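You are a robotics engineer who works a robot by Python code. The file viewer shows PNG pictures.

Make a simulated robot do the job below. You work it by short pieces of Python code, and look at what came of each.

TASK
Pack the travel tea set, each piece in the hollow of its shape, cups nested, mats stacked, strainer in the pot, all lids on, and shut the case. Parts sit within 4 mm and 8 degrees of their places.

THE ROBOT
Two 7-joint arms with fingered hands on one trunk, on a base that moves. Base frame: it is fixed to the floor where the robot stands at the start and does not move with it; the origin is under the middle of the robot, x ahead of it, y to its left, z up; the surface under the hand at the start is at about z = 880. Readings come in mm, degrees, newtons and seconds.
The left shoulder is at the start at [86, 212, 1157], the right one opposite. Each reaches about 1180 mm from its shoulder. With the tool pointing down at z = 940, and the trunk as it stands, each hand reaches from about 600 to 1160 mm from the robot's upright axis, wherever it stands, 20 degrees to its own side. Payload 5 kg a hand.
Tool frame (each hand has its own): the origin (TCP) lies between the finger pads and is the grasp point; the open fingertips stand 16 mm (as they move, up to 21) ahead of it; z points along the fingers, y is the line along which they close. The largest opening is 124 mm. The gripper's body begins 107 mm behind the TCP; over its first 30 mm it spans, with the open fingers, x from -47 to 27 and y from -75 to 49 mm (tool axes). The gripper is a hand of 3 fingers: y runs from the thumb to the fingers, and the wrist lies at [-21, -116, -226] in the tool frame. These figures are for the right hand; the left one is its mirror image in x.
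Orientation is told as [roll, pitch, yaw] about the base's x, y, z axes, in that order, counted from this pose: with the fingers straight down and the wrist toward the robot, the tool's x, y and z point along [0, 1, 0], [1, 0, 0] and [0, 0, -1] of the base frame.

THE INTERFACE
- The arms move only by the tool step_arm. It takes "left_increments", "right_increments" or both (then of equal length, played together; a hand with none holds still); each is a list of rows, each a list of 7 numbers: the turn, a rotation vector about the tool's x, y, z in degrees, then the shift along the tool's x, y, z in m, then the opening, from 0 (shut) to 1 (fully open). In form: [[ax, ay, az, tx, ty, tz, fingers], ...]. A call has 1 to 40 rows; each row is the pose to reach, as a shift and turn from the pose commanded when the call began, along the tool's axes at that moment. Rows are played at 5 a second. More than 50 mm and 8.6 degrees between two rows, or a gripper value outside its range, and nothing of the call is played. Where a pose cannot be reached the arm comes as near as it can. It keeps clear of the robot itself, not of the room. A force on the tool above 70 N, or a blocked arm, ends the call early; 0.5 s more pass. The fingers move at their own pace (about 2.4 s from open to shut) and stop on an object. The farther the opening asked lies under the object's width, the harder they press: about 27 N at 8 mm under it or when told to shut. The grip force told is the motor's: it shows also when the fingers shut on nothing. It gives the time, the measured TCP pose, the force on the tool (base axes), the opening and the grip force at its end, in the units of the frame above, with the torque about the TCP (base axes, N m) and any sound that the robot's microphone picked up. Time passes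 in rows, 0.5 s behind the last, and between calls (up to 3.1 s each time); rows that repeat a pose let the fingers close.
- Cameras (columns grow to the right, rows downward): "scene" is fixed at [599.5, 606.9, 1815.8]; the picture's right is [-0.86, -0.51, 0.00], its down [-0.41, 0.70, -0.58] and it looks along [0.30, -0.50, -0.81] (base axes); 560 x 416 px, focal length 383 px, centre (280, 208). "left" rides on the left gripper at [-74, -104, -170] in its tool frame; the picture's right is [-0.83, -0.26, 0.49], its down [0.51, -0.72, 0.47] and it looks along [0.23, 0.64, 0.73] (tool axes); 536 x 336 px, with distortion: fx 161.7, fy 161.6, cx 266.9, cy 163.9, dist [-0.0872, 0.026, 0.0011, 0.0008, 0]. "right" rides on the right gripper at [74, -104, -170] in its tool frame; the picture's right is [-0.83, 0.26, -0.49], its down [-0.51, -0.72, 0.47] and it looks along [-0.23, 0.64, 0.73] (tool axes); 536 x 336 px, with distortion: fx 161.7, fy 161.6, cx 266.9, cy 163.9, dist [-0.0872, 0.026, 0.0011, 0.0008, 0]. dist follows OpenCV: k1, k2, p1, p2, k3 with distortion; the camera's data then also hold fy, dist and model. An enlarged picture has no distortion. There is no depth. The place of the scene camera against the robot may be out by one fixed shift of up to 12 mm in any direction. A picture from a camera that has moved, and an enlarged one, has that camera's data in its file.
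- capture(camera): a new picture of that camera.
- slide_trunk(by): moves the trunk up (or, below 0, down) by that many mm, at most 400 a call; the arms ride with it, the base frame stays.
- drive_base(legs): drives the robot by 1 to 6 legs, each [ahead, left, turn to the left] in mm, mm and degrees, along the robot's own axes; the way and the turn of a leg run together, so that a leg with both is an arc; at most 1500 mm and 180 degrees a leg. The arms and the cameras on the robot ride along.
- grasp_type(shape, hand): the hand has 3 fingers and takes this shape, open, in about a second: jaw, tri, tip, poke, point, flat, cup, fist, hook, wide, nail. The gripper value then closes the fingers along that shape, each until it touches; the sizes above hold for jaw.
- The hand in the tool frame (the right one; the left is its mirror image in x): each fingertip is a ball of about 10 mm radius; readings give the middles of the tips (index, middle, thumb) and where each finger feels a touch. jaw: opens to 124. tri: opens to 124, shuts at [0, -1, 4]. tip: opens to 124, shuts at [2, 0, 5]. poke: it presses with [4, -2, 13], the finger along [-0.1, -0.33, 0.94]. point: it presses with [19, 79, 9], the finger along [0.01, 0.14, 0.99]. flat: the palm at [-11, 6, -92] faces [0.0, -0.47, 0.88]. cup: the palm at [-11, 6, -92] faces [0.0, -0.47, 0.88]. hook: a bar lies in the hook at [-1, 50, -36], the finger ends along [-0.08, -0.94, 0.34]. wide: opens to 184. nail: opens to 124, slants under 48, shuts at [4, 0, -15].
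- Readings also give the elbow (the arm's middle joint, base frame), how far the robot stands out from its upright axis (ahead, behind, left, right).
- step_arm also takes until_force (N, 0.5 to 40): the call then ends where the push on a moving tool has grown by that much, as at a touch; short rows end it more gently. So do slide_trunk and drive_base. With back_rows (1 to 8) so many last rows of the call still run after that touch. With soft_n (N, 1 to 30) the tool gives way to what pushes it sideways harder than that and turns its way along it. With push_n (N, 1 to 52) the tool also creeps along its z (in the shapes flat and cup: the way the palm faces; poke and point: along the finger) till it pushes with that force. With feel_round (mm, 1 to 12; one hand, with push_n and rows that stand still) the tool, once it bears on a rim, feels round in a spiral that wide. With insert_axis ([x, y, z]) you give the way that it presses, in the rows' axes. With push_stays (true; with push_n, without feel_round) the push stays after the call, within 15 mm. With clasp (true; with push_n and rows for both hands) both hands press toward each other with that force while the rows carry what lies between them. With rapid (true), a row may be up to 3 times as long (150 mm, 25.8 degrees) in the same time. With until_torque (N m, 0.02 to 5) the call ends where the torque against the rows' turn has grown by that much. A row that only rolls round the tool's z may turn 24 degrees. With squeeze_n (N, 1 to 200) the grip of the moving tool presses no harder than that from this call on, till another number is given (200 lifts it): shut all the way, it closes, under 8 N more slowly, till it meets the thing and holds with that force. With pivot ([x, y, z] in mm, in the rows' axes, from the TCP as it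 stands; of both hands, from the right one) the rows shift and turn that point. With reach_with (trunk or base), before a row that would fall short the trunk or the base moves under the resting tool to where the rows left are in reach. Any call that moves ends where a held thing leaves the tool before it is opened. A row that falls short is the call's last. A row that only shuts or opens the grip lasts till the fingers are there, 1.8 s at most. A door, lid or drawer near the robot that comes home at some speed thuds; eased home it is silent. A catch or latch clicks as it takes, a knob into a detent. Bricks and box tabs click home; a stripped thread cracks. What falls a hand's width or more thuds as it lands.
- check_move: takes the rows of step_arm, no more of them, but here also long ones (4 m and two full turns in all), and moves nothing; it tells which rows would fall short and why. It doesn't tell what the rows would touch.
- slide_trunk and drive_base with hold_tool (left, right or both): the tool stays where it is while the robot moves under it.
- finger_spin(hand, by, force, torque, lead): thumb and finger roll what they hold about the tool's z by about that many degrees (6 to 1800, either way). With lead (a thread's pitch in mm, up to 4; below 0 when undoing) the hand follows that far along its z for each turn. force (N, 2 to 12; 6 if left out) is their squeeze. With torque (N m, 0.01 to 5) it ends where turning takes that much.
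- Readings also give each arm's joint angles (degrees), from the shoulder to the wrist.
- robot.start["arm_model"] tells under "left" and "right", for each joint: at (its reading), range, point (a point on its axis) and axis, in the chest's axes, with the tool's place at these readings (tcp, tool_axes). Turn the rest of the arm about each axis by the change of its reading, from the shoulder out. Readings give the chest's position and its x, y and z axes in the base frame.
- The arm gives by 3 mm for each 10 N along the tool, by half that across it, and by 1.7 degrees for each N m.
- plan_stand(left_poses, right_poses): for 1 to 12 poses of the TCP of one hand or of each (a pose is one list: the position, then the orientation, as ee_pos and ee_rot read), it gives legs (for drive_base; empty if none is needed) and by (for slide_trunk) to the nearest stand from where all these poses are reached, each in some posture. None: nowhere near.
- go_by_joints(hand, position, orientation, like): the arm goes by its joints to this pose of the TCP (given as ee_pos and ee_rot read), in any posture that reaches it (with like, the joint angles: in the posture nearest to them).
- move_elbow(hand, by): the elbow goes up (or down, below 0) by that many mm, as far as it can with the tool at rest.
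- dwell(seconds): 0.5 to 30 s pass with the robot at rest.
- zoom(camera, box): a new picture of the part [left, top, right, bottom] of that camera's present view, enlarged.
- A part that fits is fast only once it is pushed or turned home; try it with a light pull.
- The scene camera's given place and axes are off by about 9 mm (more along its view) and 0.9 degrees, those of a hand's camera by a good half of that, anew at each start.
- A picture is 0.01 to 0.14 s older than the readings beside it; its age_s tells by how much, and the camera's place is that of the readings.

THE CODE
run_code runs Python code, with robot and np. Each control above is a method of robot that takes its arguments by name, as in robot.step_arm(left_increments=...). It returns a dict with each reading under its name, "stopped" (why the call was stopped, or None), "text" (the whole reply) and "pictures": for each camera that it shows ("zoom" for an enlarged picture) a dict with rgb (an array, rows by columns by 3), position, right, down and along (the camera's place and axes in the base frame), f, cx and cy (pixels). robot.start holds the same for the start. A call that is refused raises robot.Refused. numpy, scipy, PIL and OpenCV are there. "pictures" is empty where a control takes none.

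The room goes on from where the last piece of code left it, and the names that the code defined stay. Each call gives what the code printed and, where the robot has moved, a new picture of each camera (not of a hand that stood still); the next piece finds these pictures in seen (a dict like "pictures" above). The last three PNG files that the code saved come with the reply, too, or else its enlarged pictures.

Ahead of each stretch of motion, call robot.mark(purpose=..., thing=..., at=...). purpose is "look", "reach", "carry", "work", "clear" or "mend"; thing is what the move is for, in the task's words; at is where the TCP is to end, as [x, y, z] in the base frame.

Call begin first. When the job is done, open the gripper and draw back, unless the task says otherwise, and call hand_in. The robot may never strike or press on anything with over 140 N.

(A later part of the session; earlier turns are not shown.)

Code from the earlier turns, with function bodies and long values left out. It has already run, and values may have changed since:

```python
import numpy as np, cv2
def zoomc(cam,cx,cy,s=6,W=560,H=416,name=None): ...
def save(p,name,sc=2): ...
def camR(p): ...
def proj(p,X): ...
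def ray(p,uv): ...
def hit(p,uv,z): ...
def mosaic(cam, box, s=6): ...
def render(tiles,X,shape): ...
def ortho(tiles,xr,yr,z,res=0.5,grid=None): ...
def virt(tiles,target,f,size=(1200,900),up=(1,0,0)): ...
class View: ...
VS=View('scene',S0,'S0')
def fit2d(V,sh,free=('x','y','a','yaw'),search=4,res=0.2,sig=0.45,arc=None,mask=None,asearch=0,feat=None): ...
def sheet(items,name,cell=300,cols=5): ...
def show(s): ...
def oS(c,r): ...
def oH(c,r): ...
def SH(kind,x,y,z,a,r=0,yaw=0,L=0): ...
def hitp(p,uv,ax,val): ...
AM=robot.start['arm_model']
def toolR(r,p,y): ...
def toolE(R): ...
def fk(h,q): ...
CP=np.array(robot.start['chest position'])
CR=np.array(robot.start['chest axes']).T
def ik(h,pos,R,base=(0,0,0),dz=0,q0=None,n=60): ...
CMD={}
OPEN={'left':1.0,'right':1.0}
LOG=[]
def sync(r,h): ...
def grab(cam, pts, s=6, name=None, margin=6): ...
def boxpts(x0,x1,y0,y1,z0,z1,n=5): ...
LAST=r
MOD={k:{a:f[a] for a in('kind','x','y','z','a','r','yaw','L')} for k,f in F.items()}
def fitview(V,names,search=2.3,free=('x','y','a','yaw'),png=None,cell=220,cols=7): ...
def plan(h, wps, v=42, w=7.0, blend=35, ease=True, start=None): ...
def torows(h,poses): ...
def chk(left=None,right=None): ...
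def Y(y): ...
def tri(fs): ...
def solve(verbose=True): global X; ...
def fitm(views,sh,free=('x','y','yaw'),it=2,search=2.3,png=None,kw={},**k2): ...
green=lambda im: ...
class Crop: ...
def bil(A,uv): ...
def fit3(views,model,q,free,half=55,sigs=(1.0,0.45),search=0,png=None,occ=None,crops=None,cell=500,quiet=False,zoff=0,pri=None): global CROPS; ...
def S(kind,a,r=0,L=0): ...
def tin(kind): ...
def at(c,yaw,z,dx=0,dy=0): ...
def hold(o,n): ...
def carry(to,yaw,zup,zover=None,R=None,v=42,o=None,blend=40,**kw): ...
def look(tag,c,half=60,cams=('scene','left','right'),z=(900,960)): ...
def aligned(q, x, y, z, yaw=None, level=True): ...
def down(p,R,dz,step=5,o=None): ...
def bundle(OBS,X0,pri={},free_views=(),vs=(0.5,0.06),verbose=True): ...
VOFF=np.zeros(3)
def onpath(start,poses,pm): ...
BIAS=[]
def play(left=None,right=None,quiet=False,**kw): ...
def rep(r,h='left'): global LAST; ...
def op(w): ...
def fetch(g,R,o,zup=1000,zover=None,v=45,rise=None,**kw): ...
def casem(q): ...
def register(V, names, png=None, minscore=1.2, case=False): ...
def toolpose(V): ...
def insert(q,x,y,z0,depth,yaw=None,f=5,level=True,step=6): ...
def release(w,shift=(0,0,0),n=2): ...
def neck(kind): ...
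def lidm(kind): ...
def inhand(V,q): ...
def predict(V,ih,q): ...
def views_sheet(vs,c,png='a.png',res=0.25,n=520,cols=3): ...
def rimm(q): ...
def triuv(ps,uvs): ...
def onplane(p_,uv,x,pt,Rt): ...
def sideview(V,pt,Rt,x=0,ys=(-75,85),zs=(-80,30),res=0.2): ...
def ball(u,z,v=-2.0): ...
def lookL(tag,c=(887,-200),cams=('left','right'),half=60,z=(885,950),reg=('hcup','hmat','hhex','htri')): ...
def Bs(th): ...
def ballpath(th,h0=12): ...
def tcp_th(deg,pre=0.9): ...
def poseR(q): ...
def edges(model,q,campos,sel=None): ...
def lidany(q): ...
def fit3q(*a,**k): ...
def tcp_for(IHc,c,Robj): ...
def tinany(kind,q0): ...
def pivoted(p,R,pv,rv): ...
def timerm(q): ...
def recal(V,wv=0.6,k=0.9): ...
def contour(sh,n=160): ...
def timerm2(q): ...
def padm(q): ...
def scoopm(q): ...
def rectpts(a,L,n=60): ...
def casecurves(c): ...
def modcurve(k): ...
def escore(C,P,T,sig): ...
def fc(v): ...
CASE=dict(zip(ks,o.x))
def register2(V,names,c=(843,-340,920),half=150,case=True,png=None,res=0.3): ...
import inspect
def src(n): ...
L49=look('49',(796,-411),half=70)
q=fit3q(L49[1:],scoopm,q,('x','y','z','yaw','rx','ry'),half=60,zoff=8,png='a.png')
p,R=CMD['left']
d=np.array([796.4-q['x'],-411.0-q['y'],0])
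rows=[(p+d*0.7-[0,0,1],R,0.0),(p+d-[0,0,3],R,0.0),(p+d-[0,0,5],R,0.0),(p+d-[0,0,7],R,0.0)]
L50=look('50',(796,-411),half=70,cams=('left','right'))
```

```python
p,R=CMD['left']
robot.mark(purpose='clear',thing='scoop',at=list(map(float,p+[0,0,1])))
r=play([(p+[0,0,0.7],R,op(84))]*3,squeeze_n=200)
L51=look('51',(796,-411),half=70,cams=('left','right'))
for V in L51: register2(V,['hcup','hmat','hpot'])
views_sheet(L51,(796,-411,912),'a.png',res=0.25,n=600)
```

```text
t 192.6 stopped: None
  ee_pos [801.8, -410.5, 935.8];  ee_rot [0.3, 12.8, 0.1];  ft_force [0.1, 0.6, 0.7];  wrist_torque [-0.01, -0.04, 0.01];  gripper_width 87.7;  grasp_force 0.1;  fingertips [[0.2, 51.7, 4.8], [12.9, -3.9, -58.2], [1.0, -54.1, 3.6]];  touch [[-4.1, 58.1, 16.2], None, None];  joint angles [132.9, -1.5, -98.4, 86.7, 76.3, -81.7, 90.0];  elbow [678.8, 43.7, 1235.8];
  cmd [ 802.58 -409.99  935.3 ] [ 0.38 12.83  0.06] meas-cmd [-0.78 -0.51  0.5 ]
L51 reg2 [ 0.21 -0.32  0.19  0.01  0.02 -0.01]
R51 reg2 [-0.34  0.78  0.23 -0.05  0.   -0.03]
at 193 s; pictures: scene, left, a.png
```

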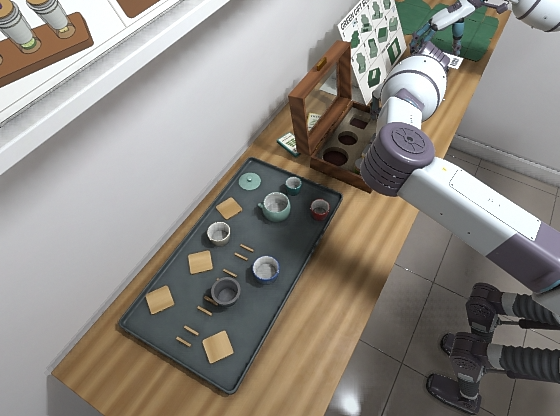

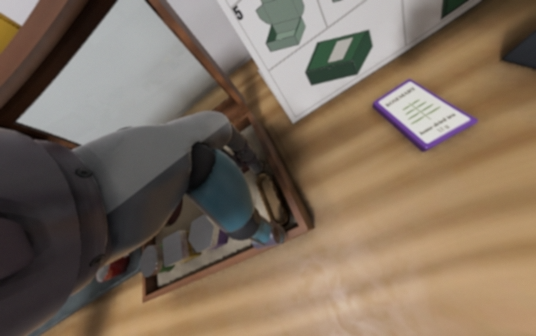

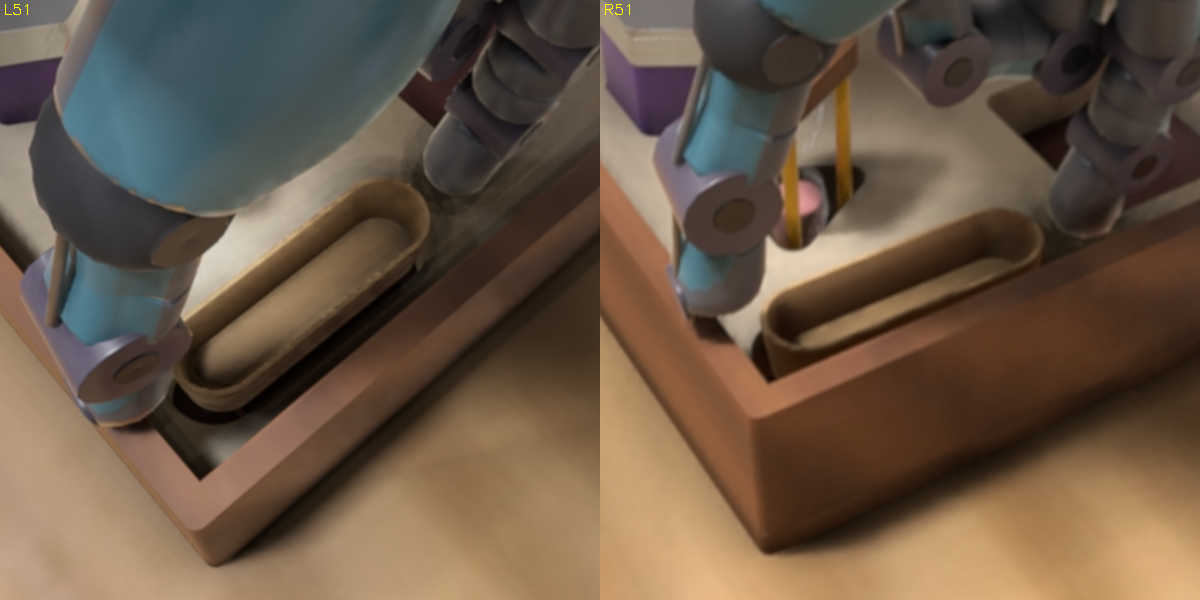

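```python
for z0 in (900,903):
    q51=fit3q(L51,scoopm,dict(q,x=796.4,y=-411,z=z0,rx=0,ry=0,yaw=90.6),('x','y','z','yaw','rx','ry'),half=60,zoff=8,png='b.png',search=1.5)
```

```text
fit {'x': 797.81, 'y': -410.31, 'z': 900.43, 'yaw': 90.04, 'a': 12.21, 'ab': 9.77, 'L': 26.96, 'h': 17.41, 'rx': -3.06, 'ry': 0.33}
  fit {'x': 797.82, 'y': -410.32, 'z': 900.45, 'yaw': 90.06, 'a': 12.21, 'ab': 9.77, 'L': 26.96, 'h': 17.41, 'rx': -3.09, 'ry': 0.38}
at 193 s; pictures: b.png
```

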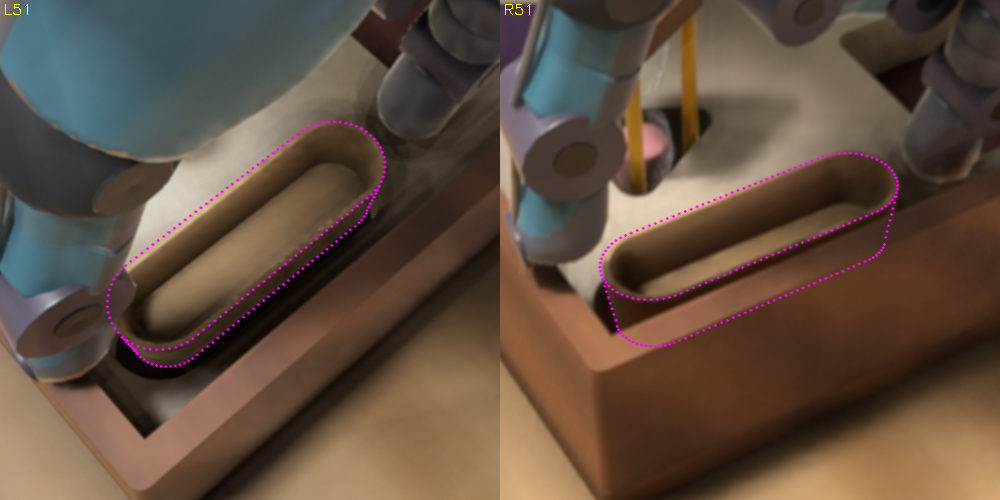

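```python
S52=grab('scene',boxpts(770,1140,-90,570,885,940),6,'S52')
im=ortho(S52.T(),(770,1180),(-100,580),892.5,0.5,grid=50);save(im,'a.png',1)
for k in ('matA','matB','matC','matD'):
    f=fit2d(S52,MOD[k],('x','y','a','yaw'),search=1.5,sig=0.55,res=0.25);f0=fit2d(VS,MOD[k],('x','y','a','yaw'),search=1.5,sig=0.55,res=0.25)
    print(k,[round(float(f[j]),2) for j in('x','y','a','yaw','score')],[round(float(f0[j]),2) for j in('x','y','a','yaw','score')],[round(float(MOD[k][j]),2) for j in('x','y','a','yaw')])
print(CASE, VOFF, BIAS)
```

```text
matA [1053.77, 455.42, 29.11, -31.51, 2.56] [1053.81, 455.38, 29.09, -31.5, 2.56] [1053.8, 455.41, 28.97, -31.84]
matB [1031.41, 319.51, 29.1, 46.17, 2.62] [1031.43, 319.48, 29.11, 46.16, 2.63] [1031.46, 319.49, 28.93, 45.86]
matC [1068.04, 137.42, 29.07, -19.88, 2.54] [1068.08, 137.38, 29.07, -19.88, 2.55] [1068.09, 137.29, 28.82, -20.15]
matD [860.23, 472.83, 29.07, -33.47, 2.72] [860.29, 472.81, 29.07, -33.5, 2.72] [860.31, 472.83, 28.98, -33.74]
{'x': np.float64(842.5397346410457), 'y': np.float64(-287.27821609991463), 'z': np.float64(930.3451857957815), 'yaw': np.float64(0.6034751457191556), 'a': np.float64(96.9545291432103), 'L': np.float64(146.91908099843164), 'w': np.float64(8.062786258612839)} [0. 0. 0.] []
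at 193 s; pictures: a.png
```

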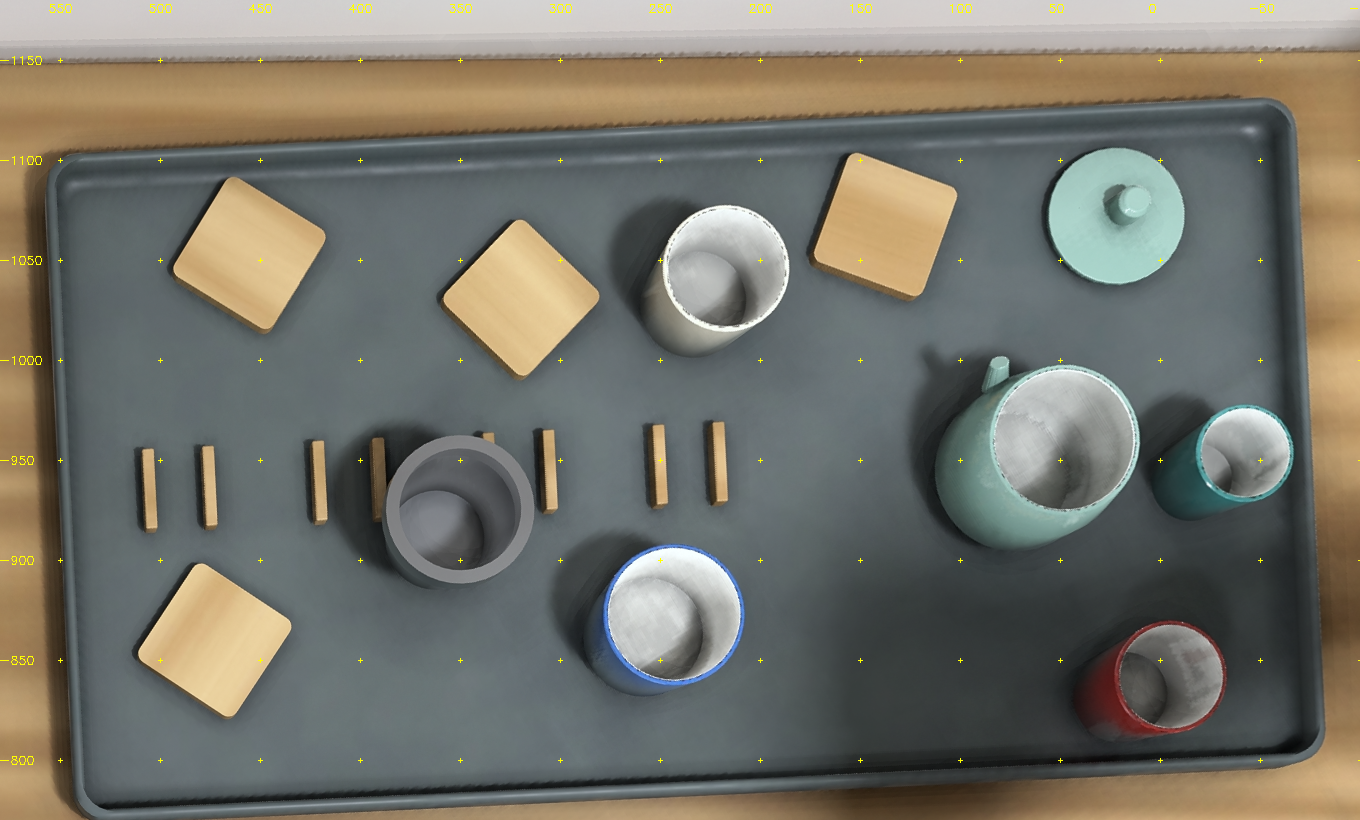

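```python
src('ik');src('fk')
print([ (j['range']) for j in AM['left']['joints']] if 'joints' in AM['left'] else AM['left'])
for yaw in (90.5,-89.5):
    print('place yaw',yaw)
    chk([(np.array([802,-410,1000.]),CMD['left'][1],.6),(np.array([889.5,-378.8,990.]),Y(yaw),.6),(np.array([889.5,-378.8,924.]),Y(yaw),.6)])
```

```text
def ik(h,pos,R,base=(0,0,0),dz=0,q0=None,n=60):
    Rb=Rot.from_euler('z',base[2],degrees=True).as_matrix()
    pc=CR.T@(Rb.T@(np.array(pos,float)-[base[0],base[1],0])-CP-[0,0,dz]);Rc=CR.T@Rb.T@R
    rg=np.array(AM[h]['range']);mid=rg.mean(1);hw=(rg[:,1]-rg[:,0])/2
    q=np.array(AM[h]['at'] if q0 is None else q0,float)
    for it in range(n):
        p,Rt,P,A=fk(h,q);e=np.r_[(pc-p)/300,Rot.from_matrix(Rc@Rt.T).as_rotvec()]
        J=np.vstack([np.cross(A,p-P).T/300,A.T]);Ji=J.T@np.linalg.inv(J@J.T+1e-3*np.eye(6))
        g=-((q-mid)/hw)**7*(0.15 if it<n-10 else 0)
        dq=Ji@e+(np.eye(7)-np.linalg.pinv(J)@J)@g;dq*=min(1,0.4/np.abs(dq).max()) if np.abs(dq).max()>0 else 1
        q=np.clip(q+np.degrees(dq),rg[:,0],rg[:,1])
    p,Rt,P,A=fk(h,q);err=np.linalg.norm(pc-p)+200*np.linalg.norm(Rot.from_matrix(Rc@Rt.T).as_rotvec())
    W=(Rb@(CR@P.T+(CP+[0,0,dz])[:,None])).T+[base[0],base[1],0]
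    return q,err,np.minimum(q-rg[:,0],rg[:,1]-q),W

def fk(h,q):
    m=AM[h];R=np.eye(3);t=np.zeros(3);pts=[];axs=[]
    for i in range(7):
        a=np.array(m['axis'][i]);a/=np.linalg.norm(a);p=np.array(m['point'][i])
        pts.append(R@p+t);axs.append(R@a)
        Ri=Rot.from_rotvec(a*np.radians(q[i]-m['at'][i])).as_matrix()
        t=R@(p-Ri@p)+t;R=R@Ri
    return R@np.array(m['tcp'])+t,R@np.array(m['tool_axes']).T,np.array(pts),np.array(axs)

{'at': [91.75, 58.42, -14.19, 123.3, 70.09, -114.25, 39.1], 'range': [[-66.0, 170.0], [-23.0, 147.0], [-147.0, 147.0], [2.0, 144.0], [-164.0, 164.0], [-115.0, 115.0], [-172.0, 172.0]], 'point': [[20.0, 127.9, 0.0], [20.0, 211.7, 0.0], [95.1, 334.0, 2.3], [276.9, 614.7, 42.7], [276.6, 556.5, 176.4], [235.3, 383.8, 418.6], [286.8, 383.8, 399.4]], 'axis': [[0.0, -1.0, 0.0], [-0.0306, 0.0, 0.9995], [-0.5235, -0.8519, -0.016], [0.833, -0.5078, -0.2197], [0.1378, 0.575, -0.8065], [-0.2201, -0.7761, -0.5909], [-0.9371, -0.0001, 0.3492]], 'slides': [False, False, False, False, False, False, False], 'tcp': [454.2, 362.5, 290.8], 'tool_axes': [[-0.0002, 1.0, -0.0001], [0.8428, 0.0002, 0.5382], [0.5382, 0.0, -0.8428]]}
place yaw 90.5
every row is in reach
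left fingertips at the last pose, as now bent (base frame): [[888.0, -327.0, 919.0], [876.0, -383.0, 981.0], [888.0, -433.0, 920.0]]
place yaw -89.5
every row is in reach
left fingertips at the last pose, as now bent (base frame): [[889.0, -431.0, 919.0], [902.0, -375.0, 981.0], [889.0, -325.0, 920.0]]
at 193 s; pictures: scene
```

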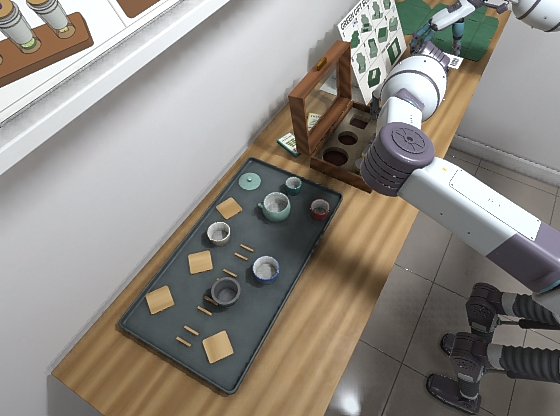

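```python
qc=np.array(LAST['left_joint angles']);print(CP,CR,LAST['chest position'])
B=(121.2,-118.6,0)
np.set_printoptions(precision=1,suppress=True)
for nm,p,yaw in (('now',(802,-410,935),0),('place+',(889.5,-378.8,924),90.5),('place-',(889.5,-378.8,924),-89.5),('C',(1068,137,903),70),('A',(1054,455,903),58),('B',(1031,319,903),46),('D',(860,473,903),56)):
    qq,err,mg,Wp=ik('left',p,Y(yaw),B,q0=qc)
    print(nm,qq,round(err,1),'elbow',Wp[3],'wrist',Wp[5],Wp[6],'cam',np.array(p)+Y(yaw)@[-74,-104,-170])
Rf=robot.capture(camera='right')['pictures']['right']
R52=grab('right',boxpts(880,1100,-700,-130,885,1160),3,'R52');R52.d=L51[1].d.copy()
save(virt(R52.T(),(960,-430,1020),500,(1200,900),up=(0,0,1))['rgb'],'a.png',1)
S52b=grab('scene',boxpts(880,1100,-750,-130,885,1250),4,'S52b')
save(virt(S52b.T(),(960,-430,1050),2400,(1000,1000),up=(0,0,1))['rgb'],'b.png',1)
```

```text
[  69.3   -0.2 1168.5] [[ 0.84  0.    0.54]
 [ 0.    1.    0.  ]
 [-0.54  0.    0.84]] [190.4, -118.7, 1168.0]
now [130.2  -0.8 -97.3  94.3  60.1 -86.1  98. ] 0.0 elbow [ 681.7   50.8 1216.6] wrist [ 686.3 -388.7 1160.5] [ 719.4 -388.7 1116.6] cam [ 698. -484. 1105.]
place+ [ 132.2  -23.  -113.    41.9   98.2 -111.9  149.7] 7.6 elbow [ 631.2 -124.5 1215.4] wrist [ 873.6 -489.6 1150.3] [ 873.1 -456.6 1106.3] cam [ 964.4 -482.2 1094. ]
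place- [115.8   7.  -80.4  71.9  97.9 -63.1 -28.9] 0.0 elbow [ 684.   116.  1107.6] wrist [ 909.8 -262.9 1149.5] [ 910.1 -296.  1105.6] cam [ 814.6 -275.4 1094. ]
C [ 128.    27.6 -104.1   67.9   64.2  -94.1  110.5] 0.0 elbow [ 646.4  283.5 1190.9] wrist [1008.4   35.6 1128.5] [1019.7   66.6 1084.6] cam [1102.   14. 1073.]
A [122.   50.7 -93.   64.8  55.1 -76.7  77.4] 0.0 elbow [ 538.1  440.5 1152.7] wrist [ 974.6  368.2 1128.5] [ 992.1  396.2 1084.6] cam [1061.6  327.6 1073. ]
B [122.4  51.  -93.3  81.3  53.9 -79.   81. ] 0.0 elbow [ 536.5  442.  1154.6] wrist [ 935.3  250.6 1128.5] [ 958.2  274.4 1084.6] cam [1012.   192.8 1073. ]
D [121.5  75.2 -92.2 100.7  52.2 -82.4  85.1] 0.0 elbow [ 364.1  546.4 1153.3] wrist [ 777.6  389.  1128.5] [ 796.1  416.4 1084.6] cam [ 863.2  345.4 1073. ]
at 193 s; pictures: a.png, b.png
```

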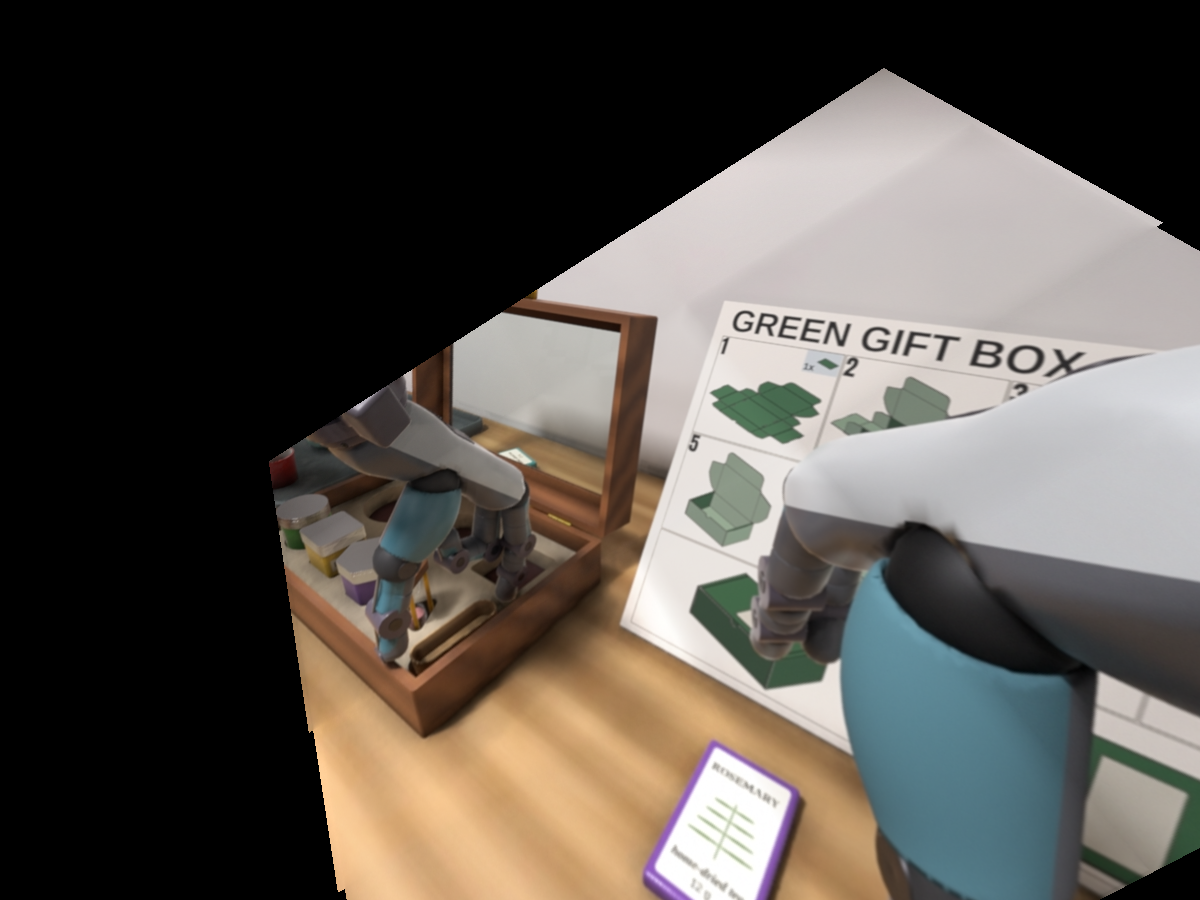

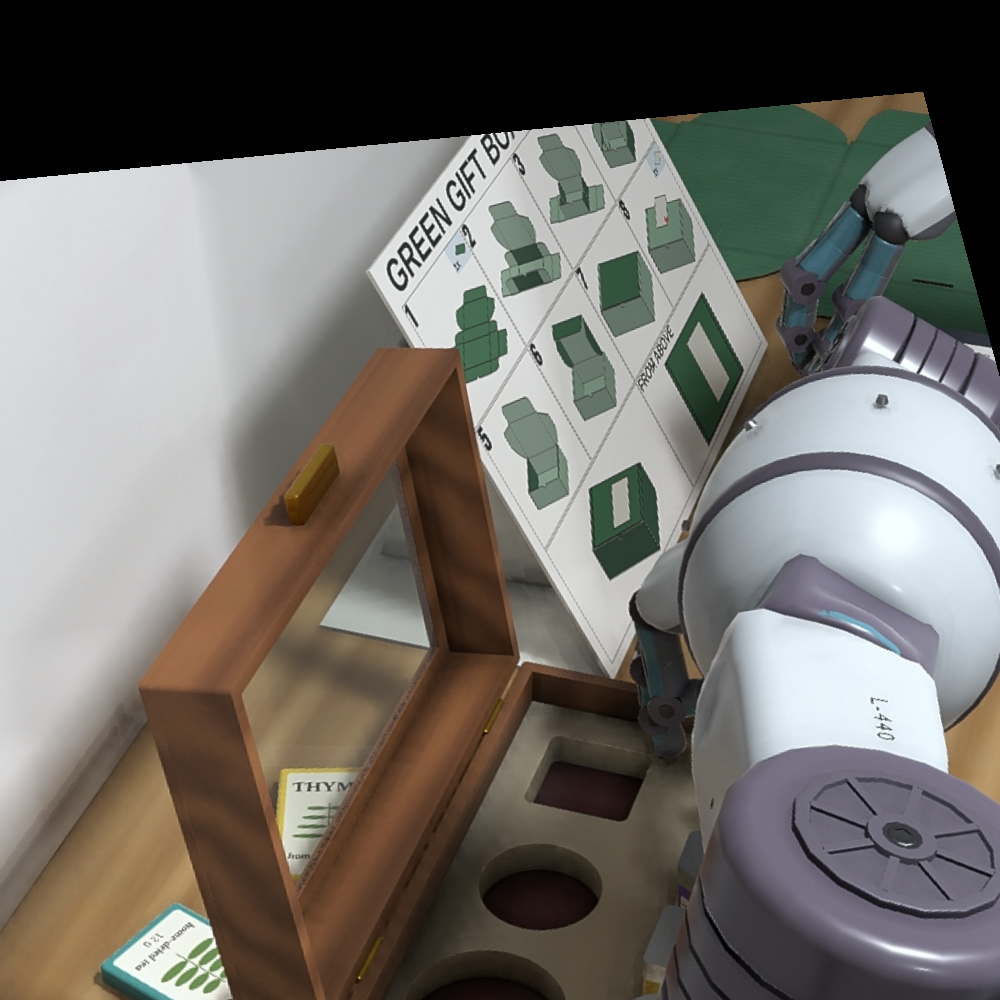

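```python
seenw=set()
for l in LOG:
    if l.get('left_shape')=='jaw' and 'left_fingertips' in l:
        w=round(l['left_gripper_width'])
        if w in seenw: continue
        seenw.add(w);print(l['time'],l['left_gripper_width'],l['left_grasp_force'],l['left_fingertips'],l['left_touch'],l['left_ee_pos'][2],l['left_ee_rot'],l['left_ft_force'])
print()
for l in LOG:
    if l.get('left_grasp_force',0)>1.5: print(l['time'],l['left_shape'],l['left_gripper_width'],l['left_grasp_force'],l['left_fingertips'],l['left_touch'],l['left_ee_pos'][2])
```

```text
Traceback (most recent call last):
  File "code101", line 6, in <module>
    seenw.add(w);print(l['time'],l['left_gripper_width'],l['left_grasp_force'],l['left_fingertips'],l['left_touch'],l['left_ee_pos'][2],l['left_ee_rot'],l['left_ft_force'])
                                                                                                    ~^^^^^^^^^^^^^^
KeyError: 'left_touch'
at 193 s; pictures: none, as the robot has not moved
```

```python
seenw=set()
for l in LOG:
    if l.get('left_shape')=='jaw' and 'left_fingertips' in l:
        w=round(l['left_gripper_width'])
        if w in seenw: continue
        seenw.add(w);print(l['time'],l['left_gripper_width'],l['left_grasp_force'],l['left_fingertips'],l.get('left_touch'),l['left_ee_pos'][2],l['left_ee_rot'],l['left_ft_force'])
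print()
for l in LOG:
    if l.get('left_grasp_force',0)>1.5: print(l['time'],l['left_shape'],l['left_gripper_width'],l['left_grasp_force'],l['left_fingertips'],l.get('left_touch'),l['left_ee_pos'][2])
```

```text
5.4 63.6 0.1 [[-8.7, 41.8, 5.2], [15.7, 41.6, 5.2], [-0.1, -43.1, 3.5]] None 989.3 [-0.2, 0.0, 3.7] [-0.7, -0.6, -0.4]
8.3 37.5 11.8 [[-9.1, 26.6, 5.0], [14.6, 27.8, 4.8], [-0.1, -29.9, 3.2]] [[-9.4, 20.2, 4.3], [15.0, 20.1, 5.1], [-0.3, -23.0, 3.0]] 925.9 [-0.3, 0.0, 4.4] [0.3, 0.8, -0.4]
11.4 36.7 12.1 [[-8.0, 27.0, 5.2], [14.6, 27.8, 4.8], [-0.1, -29.9, 3.2]] [[-8.2, 20.3, 4.1], [15.0, 20.5, 5.2], [0.4, -21.8, 2.9]] 953.0 [0.0, -0.3, 0.6] [-0.5, 0.1, -0.7]
14.0 36.3 11.8 [[-8.0, 27.0, 5.2], [14.6, 27.8, 4.8], [0.1, -30.3, 3.9]] [[-8.2, 19.4, 5.4], [15.3, 19.4, 5.1], [0.4, -22.2, 3.6]] 926.6 [-1.3, -0.4, -0.8] [0.0, -1.3, 1.7]
15.5 46.0 0.1 [[-8.8, 33.1, 4.7], [15.3, 32.6, 3.9], [0.1, -33.6, 2.6]] [None, None, [0.0, -48.3, -5.5]] 925.7 [-1.4, -0.4, -0.8] [2.9, -0.2, -0.2]
20.6 57.7 0.0 [[-7.8, 39.2, 4.7], [15.4, 38.5, 4.8], [0.1, -40.0, 3.1]] None 922.5 [0.0, 0.1, 15.0] [-0.5, -0.3, -0.6]
33.2 56.9 0.0 [[-9.3, 38.5, 4.6], [16.7, 38.9, 5.6], [-0.1, -40.1, 3.1]] None 909.4 [-0.1, 0.0, -70.1] [-0.2, -0.5, 0.0]
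44.7 35.3 26.8 [[-9.6, 26.4, 4.9], [14.9, 28.6, 5.7], [-0.4, -29.1, 3.7]] [[-7.1, 20.6, 4.9], [12.7, 21.6, 5.4], [-0.3, -22.8, 3.8]] 943.7 [-0.6, -0.5, -10.1] [0.8, -0.2, 14.8]
46.3 50.0 0.1 [[-8.5, 35.7, 5.2], [15.7, 36.0, 4.8], [-0.1, -37.1, 4.0]] None 943.7 [-0.4, -0.1, -10.1] [-0.1, 0.6, -0.2]
50.9 39.6 9.9 [[-8.4, 28.4, 4.9], [15.5, 29.1, 5.2], [-0.3, -30.1, 2.6]] [[-7.7, 21.7, 4.7], [14.8, 21.8, 4.8], [0.3, -22.3, 4.3]] 902.1 [0.2, 0.0, -8.8] [0.3, 0.9, 0.2]
54.2 25.2 0.1 [[-8.6, 22.5, 5.2], [14.8, 20.7, 5.2], [0.7, -22.6, 3.0]] None 997.4 [0.0, -0.1, -1.0] [-0.7, 0.5, -0.4]
162.4 45.2 0.0 [[-8.7, 31.9, 5.3], [15.7, 32.0, 5.3], [-0.4, -33.0, 2.5]] None 954.0 [0.1, -1.6, -17.7] [0.0, -0.8, -0.4]
164.4 19.0 5.6 [[-9.2, 14.5, 5.2], [15.9, 20.7, 5.6], [1.1, -21.2, 3.6]] [[-1.9, 10.0, 4.6], [8.3, 16.9, 4.7], [0.5, -12.5, 3.9]] 953.9 [0.0, -1.4, -17.7] [-0.8, 0.1, -0.5]
167.8 19.5 8.2 [[-7.7, 13.9, 5.0], [15.5, 19.4, 4.4], [-0.5, -21.3, 3.6]] [[-2.2, 9.8, 4.0], [8.9, 17.5, 3.8], [-0.1, -13.2, 2.9]] 981.7 [1.8, -1.0, -3.5] [0.4, -0.4, -0.7]
172.7 43.7 0.0 [[-8.8, 32.1, 4.8], [15.1, 32.7, 4.6], [1.6, -33.6, 4.2]] None 954.8 [-1.4, -1.1, -2.9] [-0.2, 0.1, -0.5]
177.9 102.0 0.0 [[-8.6, 59.8, 5.0], [15.2, 59.8, 5.0], [0.4, -61.6, 4.2]] None 939.3 [0.1, -1.2, -10.8] [0.1, -0.5, -0.6]

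8.3 jaw 37.5 11.8 [[-9.1, 26.6, 5.0], [14.6, 27.8, 4.8], [-0.1, -29.9, 3.2]] [[-9.4, 20.2, 4.3], [15.0, 20.1, 5.1], [-0.3, -23.0, 3.0]] 925.9
11.4 jaw 36.7 12.1 [[-8.0, 27.0, 5.2], [14.6, 27.8, 4.8], [-0.1, -29.9, 3.2]] [[-8.2, 20.3, 4.1], [15.0, 20.5, 5.2], [0.4, -21.8, 2.9]] 953.0
14.0 jaw 36.3 11.8 [[-8.0, 27.0, 5.2], [14.6, 27.8, 4.8], [0.1, -30.3, 3.9]] [[-8.2, 19.4, 5.4], [15.3, 19.4, 5.1], [0.4, -22.2, 3.6]] 926.6
21.9 jaw 37.3 11.8 [[-8.7, 28.1, 5.5], [15.7, 27.4, 5.8], [0.5, -31.4, 3.7]] [[-7.3, 22.1, 5.5], [12.1, 20.5, 5.3], [1.0, -22.9, 3.0]] 922.6
26.8 jaw 36.7 12.0 [[-7.5, 28.1, 4.7], [15.7, 26.5, 4.7], [0.6, -30.7, 2.3]] [[-7.1, 20.7, 4.6], [12.0, 20.5, 5.0], [1.8, -23.0, 3.2]] 949.9
29.0 jaw 37.3 11.9 [[-7.5, 28.1, 4.7], [15.7, 26.5, 4.7], [0.6, -30.7, 2.3]] [[-6.6, 22.1, 4.4], [11.9, 19.3, 5.1], [1.9, -23.1, 3.2]] 924.6
36.2 jaw 37.9 9.6 [[-9.5, 27.4, 5.3], [16.3, 28.3, 4.8], [-0.1, -31.0, 4.5]] [[-6.4, 22.2, 6.2], [13.1, 21.2, 5.1], [0.1, -23.5, 4.1]] 903.1
39.5 jaw 37.0 10.3 [[-9.5, 27.4, 5.3], [14.8, 28.4, 5.4], [-0.1, -31.0, 4.5]] [[-5.0, 21.5, 4.9], [13.1, 21.1, 5.5], [0.2, -23.3, 4.9]] 961.2
39.5 jaw 37.0 10.3 [[-9.5, 27.4, 5.3], [14.8, 28.4, 5.4], [-0.1, -31.0, 4.5]] [[-5.0, 21.5, 4.9], [13.1, 21.1, 5.5], [0.2, -23.3, 4.9]] 961.2
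41.5 jaw 37.0 10.2 [[-9.5, 27.4, 5.3], [14.8, 28.4, 5.4], [1.3, -30.7, 4.5]] [[-6.4, 20.3, 5.0], [12.7, 21.5, 4.5], [1.0, -21.8, 4.0]] 948.0
43.0 jaw 37.3 9.9 [[-9.5, 27.4, 5.3], [14.8, 28.4, 5.4], [1.3, -30.7, 4.5]] [[-6.3, 20.9, 5.4], [12.7, 21.4, 4.7], [0.7, -24.0, 4.5]] 945.8
44.7 jaw 35.3 26.8 [[-9.6, 26.4, 4.9], [14.9, 28.6, 5.7], [-0.4, -29.1, 3.7]] [[-7.1, 20.6, 4.9], [12.7, 21.6, 5.4], [-0.3, -22.8, 3.8]] 943.7
50.9 jaw 39.6 9.9 [[-8.4, 28.4, 4.9], [15.5, 29.1, 5.2], [-0.3, -30.1, 2.6]] [[-7.7, 21.7, 4.7], [14.8, 21.8, 4.8], [0.3, -22.3, 4.3]] 902.1
80.4 tip 41.5 9.3 [[-1.0, 28.4, 4.1], [12.6, -5.2, -60.8], [0.2, -29.7, 2.5]] [[-1.3, 21.5, 4.9], None, [0.0, -20.6, 3.2]] 923.6
84.4 tip 41.5 9.5 [[-1.0, 28.4, 4.1], [13.7, -3.1, -70.5], [0.2, -29.7, 2.5]] [[-1.3, 20.8, 4.7], None, [0.2, -21.1, 2.6]] 957.7
86.3 tip 41.5 9.0 [[-1.0, 28.4, 4.1], [13.7, -3.1, -70.5], [0.4, -29.3, 3.6]] [[-0.7, 21.7, 3.9], None, [0.1, -20.9, 2.9]] 942.3
90.7 tip 0.0 12.2 [[-3.6, 5.4, 5.5], [13.2, -4.8, -60.0], [0.2, -8.8, 2.2]] None 966.8
92.8 tip 0.0 12.0 [[-3.6, 5.4, 5.5], [12.6, -3.3, -69.0], [0.7, -9.0, 3.8]] None 960.0
105.7 tip 44.9 7.8 [[0.7, 32.0, 4.9], [11.8, -3.4, -66.4], [0.2, -33.2, 3.3]] [[-0.3, 25.1, 5.0], None, [0.4, -26.3, 4.1]] 913.0
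109.2 tip 44.6 7.9 [[-1.0, 32.4, 5.5], [12.2, -2.8, -71.3], [0.2, -33.2, 3.3]] [[0.0, 25.2, 5.2], None, [0.3, -25.8, 3.8]] 932.7
110.9 tip 44.2 7.8 [[-1.0, 32.4, 5.5], [12.2, -2.8, -71.3], [-1.4, -35.0, 4.0]] [[-1.3, 25.4, 4.4], None, [-1.2, -25.7, 3.6]] 921.8
118.7 tip 36.8 12.2 [[-0.6, 27.7, 5.3], [12.8, -4.9, -66.1], [-0.3, -32.2, 3.9]] [[-1.8, 20.4, 4.7], None, [0.1, -24.9, 3.8]] 927.8
123.6 tip 36.8 11.7 [[-0.6, 27.7, 5.3], [12.0, -3.3, -71.1], [-0.3, -32.2, 3.9]] [[-1.1, 21.0, 4.2], None, [-0.2, -24.2, 3.7]] 952.8
125.8 tip 37.3 12.1 [[-0.6, 27.7, 5.3], [12.0, -3.3, -71.1], [-0.3, -32.2, 3.9]] [[-0.8, 20.8, 5.1], None, [-0.2, -23.0, 3.4]] 930.3
141.2 nail 42.6 4.8 [[-3.8, 30.6, -15.6], [12.5, -3.4, -67.4], [-3.0, -30.9, -17.0]] [[-5.2, 24.3, -11.9], None, [-3.0, -23.2, -17.0]] 880.4
142.3 nail 42.6 5.0 [[-3.0, 31.0, -15.2], [12.9, -2.7, -68.5], [-1.4, -31.3, -17.0]] [[-3.8, 24.3, -14.6], None, [-2.0, -26.0, -13.0]] 880.1
143.5 nail 42.1 5.0 [[-3.0, 31.0, -15.2], [12.9, -2.7, -68.5], [-2.4, -31.0, -17.0]] [[-3.0, 24.3, -15.2], None, [-2.8, -22.4, -17.1]] 905.0
148.6 nail 41.6 4.8 [[-3.0, 31.0, -15.2], [12.9, -2.7, -68.5], [-2.7, -32.5, -16.6]] [[-3.3, 23.3, -16.2], None, [-3.5, -23.3, -16.5]] 939.6
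149.9 nail 41.9 5.0 [[-4.2, 31.0, -15.0], [12.9, -2.7, -68.5], [-2.7, -32.5, -16.6]] [[-3.7, 22.8, -15.7], None, [-3.5, -22.8, -15.2]] 927.8
155.0 nail 0.1 11.6 [[-6.0, 3.8, -16.0], [13.4, -3.3, -71.0], [-2.1, -9.9, -17.2]] None 938.6
164.4 jaw 19.0 5.6 [[-9.2, 14.5, 5.2], [15.9, 20.7, 5.6], [1.1, -21.2, 3.6]] [[-1.9, 10.0, 4.6], [8.3, 16.9, 4.7], [0.5, -12.5, 3.9]] 953.9
167.8 jaw 19.5 8.2 [[-7.7, 13.9, 5.0], [15.5, 19.4, 4.4], [-0.5, -21.3, 3.6]] [[-2.2, 9.8, 4.0], [8.9, 17.5, 3.8], [-0.1, -13.2, 2.9]] 981.7
168.4 jaw 19.5 7.9 [[-7.7, 13.9, 5.0], [15.5, 19.4, 4.4], [-0.5, -21.3, 3.6]] [[-2.3, 9.1, 4.6], [8.6, 17.0, 4.8], [-0.2, -12.7, 3.2]] 977.3
170.8 jaw 19.6 7.8 [[-7.7, 13.0, 4.8], [15.5, 19.4, 4.4], [-0.5, -21.3, 3.6]] [[-1.1, 9.6, 4.0], [9.2, 17.6, 4.2], [0.2, -13.1, 3.3]] 955.2
183.6 tip 72.5 5.7 [[0.8, 43.9, 5.5], [12.5, -4.6, -64.7], [0.0, -47.0, 4.4]] [[-0.2, 37.0, 4.3], None, [-0.7, -39.3, 2.7]] 903.5
189.5 tip 72.0 6.3 [[0.8, 43.9, 5.5], [12.7, -2.4, -70.9], [0.0, -47.0, 4.4]] [[0.7, 36.5, 4.3], None, [0.1, -38.3, 3.6]] 940.8
191.0 tip 72.0 5.8 [[0.8, 43.9, 5.5], [12.7, -2.4, -70.9], [0.0, -47.0, 4.4]] [[0.2, 38.2, 4.2], None, [-0.6, -38.0, 2.4]] 934.6
at 193 s; pictures: none, as the robot has not moved
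```

```python
np.set_printoptions(precision=2,suppress=True)
for k,(x,y,yw) in dict(matA=(1053.8,455.4,-31.7),matB=(1031.43,319.5,46.0),matC=(1068.06,137.35,-20.0),matD=(860.28,472.82,-33.6)).items():
    MOD[k].update(x=x,y=y,yaw=yw,a=29.0,z=892.5)
def Rmat(yaw): return Y(yaw)@toolR(0,0,0).T@toolR(0,-1.3,0)
print(toolE(Rmat(-44)))
p,R=CMD['left']
robot.mark(purpose='clear',thing='scoop',at=[802.,-405.,1000.])
r=play(plan('left',[((p[0],p[1],965),None),((806,-400,1000),toolR(0,6,-3))],v=30))
r=robot.grasp_type(shape='jaw',hand='left');OPEN['left']=1.0;rep(r)
m=MOD['matB'];Rg=Rmat(m['yaw']-90);g=np.array([m['x'],m['y'],915.])-Rg[:,0]*2
rows=plan('left',[((850,-100,1010),Rmat(-20),op(72)),((g[0],g[1],985),Rg,op(72)),(g,Rg,op(72))],v=45,blend=45)
print(len(rows));chk(rows)
robot.mark(purpose='reach',thing='mat',at=list(map(float,g-[0,0,12])))
r=play(rows)
L53=grab('left',boxpts(985,1080,270,370,885,895),5,'L53')
def matm(q): return [('top',S(4,q['a'],q['r']),0),('front',S(4,q['a'],q['r']),-q['h'])]
qm=dict(x=m['x'],y=m['y'],z=892.5,yaw=m['yaw'],a=29.0,r=5.4,h=5.9,rx=0,ry=0)
qB=fit3q([L53],matm,qm,('x','y','yaw','a'),half=50,png='a.png',cell=700)
```

```text
[  0.   -1.3 -44. ]
t 193.8 stopped: None
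  ee_pos [805.0, -400.2, 998.1];  ee_rot [0.0, 6.2, -3.0];  ft_force [-0.2, 0.6, 0.4];  wrist_torque [-0.02, 0.0, -0.01];  gripper_width 88.0;  grasp_force 0.0;  fingertips [[0.2, 51.7, 4.8], [12.9, -3.7, -57.0], [1.0, -54.1, 3.6]];  touch None;  joint angles [138.1, 0.9, -96.5, 91.3, 74.2, -82.3, 89.5];  elbow [669.1, 64.8, 1274.0];
  cmd [ 806. -400. 1000.] [ 0.  6. -3.] meas-cmd [-1.  -0.2 -1.9]
t 194.7 stopped: None
  ee_pos [805.1, -400.1, 998.1];  ee_rot [0.0, 6.2, -3.0];  ft_force [-0.1, -0.4, -0.4];  wrist_torque [0.0, -0.02, 0.01];  gripper_width 114.6;  grasp_force 0.0;  fingertips [[-8.3, 67.0, 4.9], [14.8, 67.7, 5.2], [0.1, -70.8, 2.0]];  touch None;  joint angles [138.0, 0.9, -96.5, 91.2, 74.3, -82.4, 89.5];  elbow [669.1, 64.8, 1274.0];
  cmd [ 806. -400. 1000.] [ 0.  6. -3.] meas-cmd [-0.9 -0.1 -1.9]
21
every row is in reach
left fingertips at the last pose, as now bent (base frame): [[1073.0, 264.0, 911.0], [1090.0, 280.0, 910.0], [978.0, 367.0, 911.0]]
t 199.4 stopped: None
  ee_pos [1030.9, 317.6, 912.9];  ee_rot [0.0, -1.0, -44.3];  ft_force [-0.1, -0.3, -0.5];  wrist_torque [-0.04, 0.01, 0.03];  gripper_width 74.4;  grasp_force 0.1;  fingertips [[-8.7, 45.7, 5.5], [15.6, 46.0, 5.0], [-0.1, -47.6, 4.0]];  touch None;  joint angles [120.5, 53.8, -89.1, 63.8, 113.2, -58.3, -41.3];  elbow [520.3, 458.7, 1145.6];
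  cmd [1030.04  318.06  915.  ] [  0.   -1.3 -44. ] meas-cmd [ 0.86 -0.46 -2.1 ]
  fit {'x': 1030.59, 'y': 319.24, 'z': 892.5, 'yaw': 45.75, 'a': 28.86, 'r': 5.4, 'h': 5.9, 'rx': 0.0, 'ry': 0.0}
at 199 s; pictures: scene, left, a.png
```

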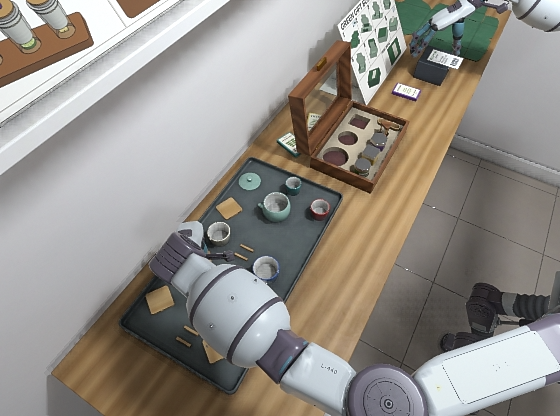

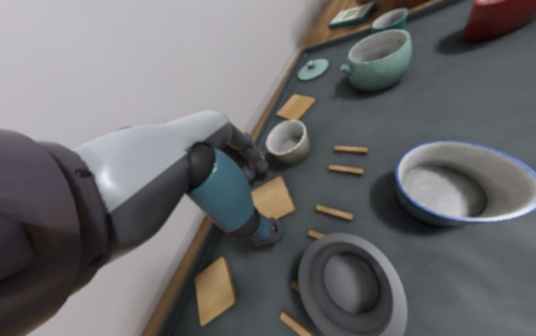

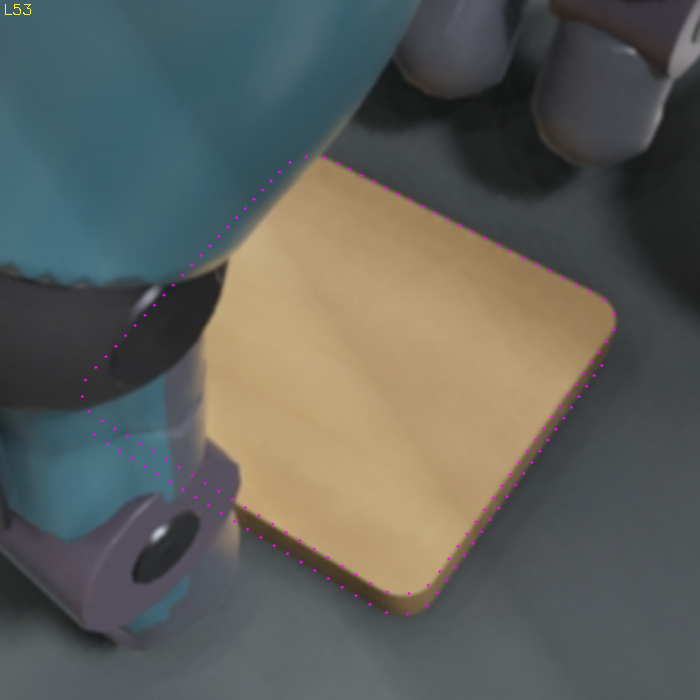

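```python
p,R=CMD['left'];CMD['left']=(p+np.array([0.5,-0.3,-1.9]),R);p,R=CMD['left']
c=np.array([qB['x'],qB['y'],0])-R[:,0]*2+R[:,1]*0.6;c[2]=0
print(c,p)
rows=[(c+[0,0,z],R,op(o)) for z,o in((908.5,68),(905,66),(903.5,66),(902.5,66),(901.5,66),(900.5,66),(899.5,66))]
r=play(rows,until_force=2.0)
p,R=CMD['left']
r=play([(p-[0,0,0.4],R,0.0)]*3,squeeze_n=1.5)
L54=grab('left',boxpts(985,1080,270,370,885,895),5,'L54')
qB2=fit3q([L54],matm,dict(qB,a=29.0),('x','y','z','yaw'),half=55,png='a.png',cell=800)
```

```text
[1029.63  317.39    0.  ] [1030.54  317.76  913.1 ]
t 201.4 stopped: stopped in row 7 (left hand): the force on the tool changed by as much as was asked; the commanded pose now lies on the row's line, as far along as the tool got
  ee_pos [1029.5, 317.0, 903.7];  ee_rot [0.0, -1.0, -44.3];  ft_force [0.3, -0.1, -0.2];  wrist_torque [0.02, 0.01, 0.01];  gripper_width 68.3;  grasp_force 0.1;  fingertips [[-8.2, 43.2, 4.7], [15.0, 43.6, 5.4], [-0.9, -44.9, 4.4]];  touch None;  joint angles [120.3, 53.9, -90.3, 64.1, 113.9, -57.1, -41.7];  elbow [521.2, 457.2, 1145.2];
  cmd [1029.63  317.39  903.7 ] [  0.   -1.3 -44. ] meas-cmd [-0.13 -0.39  0.  ]
t 202.9 stopped: None
  ee_pos [1029.2, 316.9, 904.2];  ee_rot [0.0, -1.0, -44.3];  ft_force [-1.3, -0.2, 2.5];  wrist_torque [0.01, 0.01, -0.03];  gripper_width 46.1;  grasp_force 1.9;  fingertips [[-9.0, 32.2, 4.8], [15.3, 31.0, 5.3], [-0.3, -38.4, 4.4]];  touch [[-10.0, 27.6, 12.1], [14.9, 25.7, 12.2], [0.0, -30.5, 11.7]];  joint angles [120.3, 53.9, -90.3, 64.1, 113.9, -57.1, -41.7];  elbow [518.3, 457.1, 1144.8];
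  cmd [1029.63  317.39  903.3 ] [  0.   -1.3 -44. ] meas-cmd [-0.43 -0.49  0.9 ]
  fit {'x': 1029.83, 'y': 320.0, 'z': 891.12, 'yaw': 46.71, 'a': 29.0, 'r': 5.4, 'h': 5.9, 'rx': 0.0, 'ry': 0.0}
at 203 s; pictures: scene, left, a.png
```

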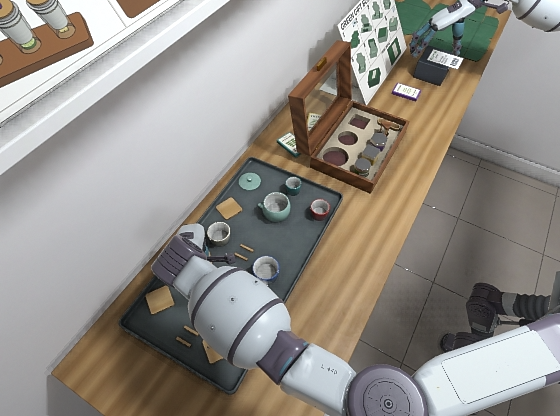

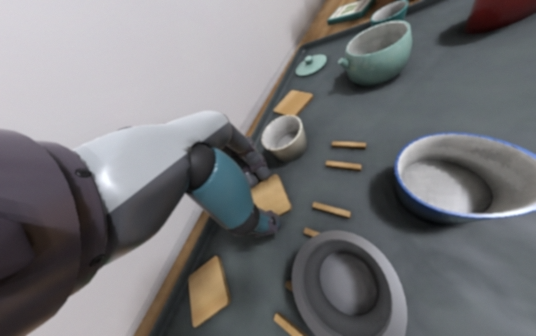

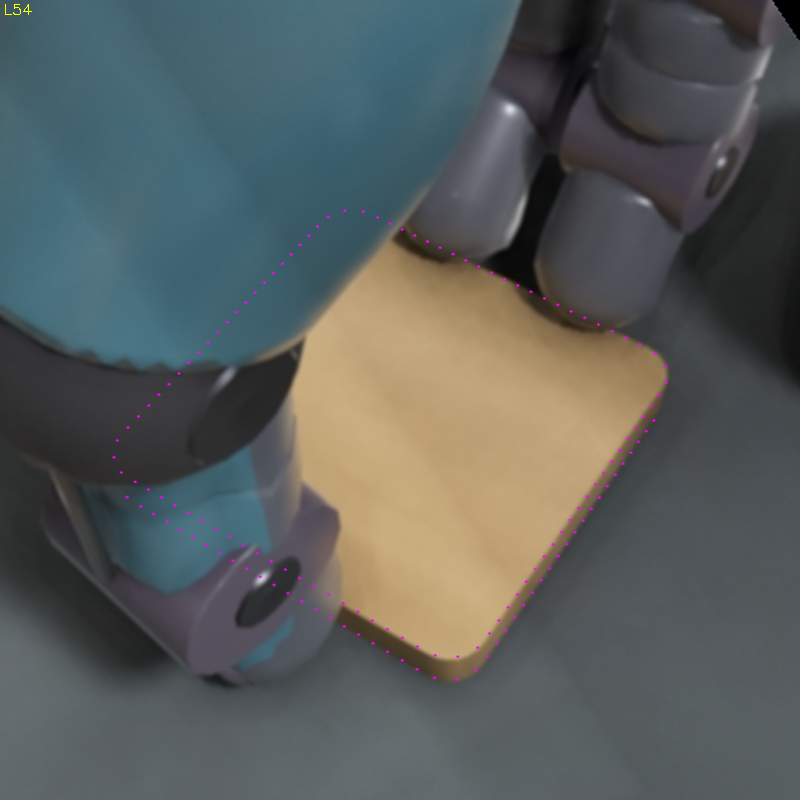

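```python
p,R=CMD['left']
robot.mark(purpose='mend',thing='mat',at=[float(p[0]),float(p[1]),901.])
p1=p+R[:,1]*(-1.2);p1[2]=903.3
rows=[(p1,R,op(64))]*2+[(p1-[0,0,d],R,op(64)) for d in(1.5,3,4.5,4.5,4.5)]
r=play(rows,squeeze_n=200)
L55=grab('left',boxpts(975,1090,260,380,885,905),6,'L55')
qB3=fit3q([L55],matm,dict(qB2,a=29.0),('x','y','z','yaw'),half=60,png='a.png',cell=1000)
```

```text
t 204.8 stopped: None
  ee_pos [1027.0, 318.6, 902.6];  ee_rot [0.0, -0.6, -44.1];  ft_force [0.0, 0.5, 7.7];  wrist_torque [0.28, 0.33, 0.0];  gripper_width 66.9;  grasp_force 9.8;  fingertips [[-9.1, 41.2, 5.8], [15.2, 42.1, 4.9], [-0.5, -46.0, 3.6]];  touch [None, None, [-5.2, -53.1, 15.7]];  joint angles [120.2, 53.8, -90.3, 63.9, 113.6, -57.4, -41.6];  elbow [518.2, 459.0, 1144.5];
  cmd [1028.77  318.22  898.8 ] [  0.   -1.3 -44. ] meas-cmd [-1.77  0.38  3.8 ]
  fit {'x': 1035.57, 'y': 317.62, 'z': 884.68, 'yaw': 47.32, 'a': 29.0, 'r': 5.4, 'h': 5.9, 'rx': 0.0, 'ry': 0.0}
at 205 s; pictures: scene, left, a.png
```

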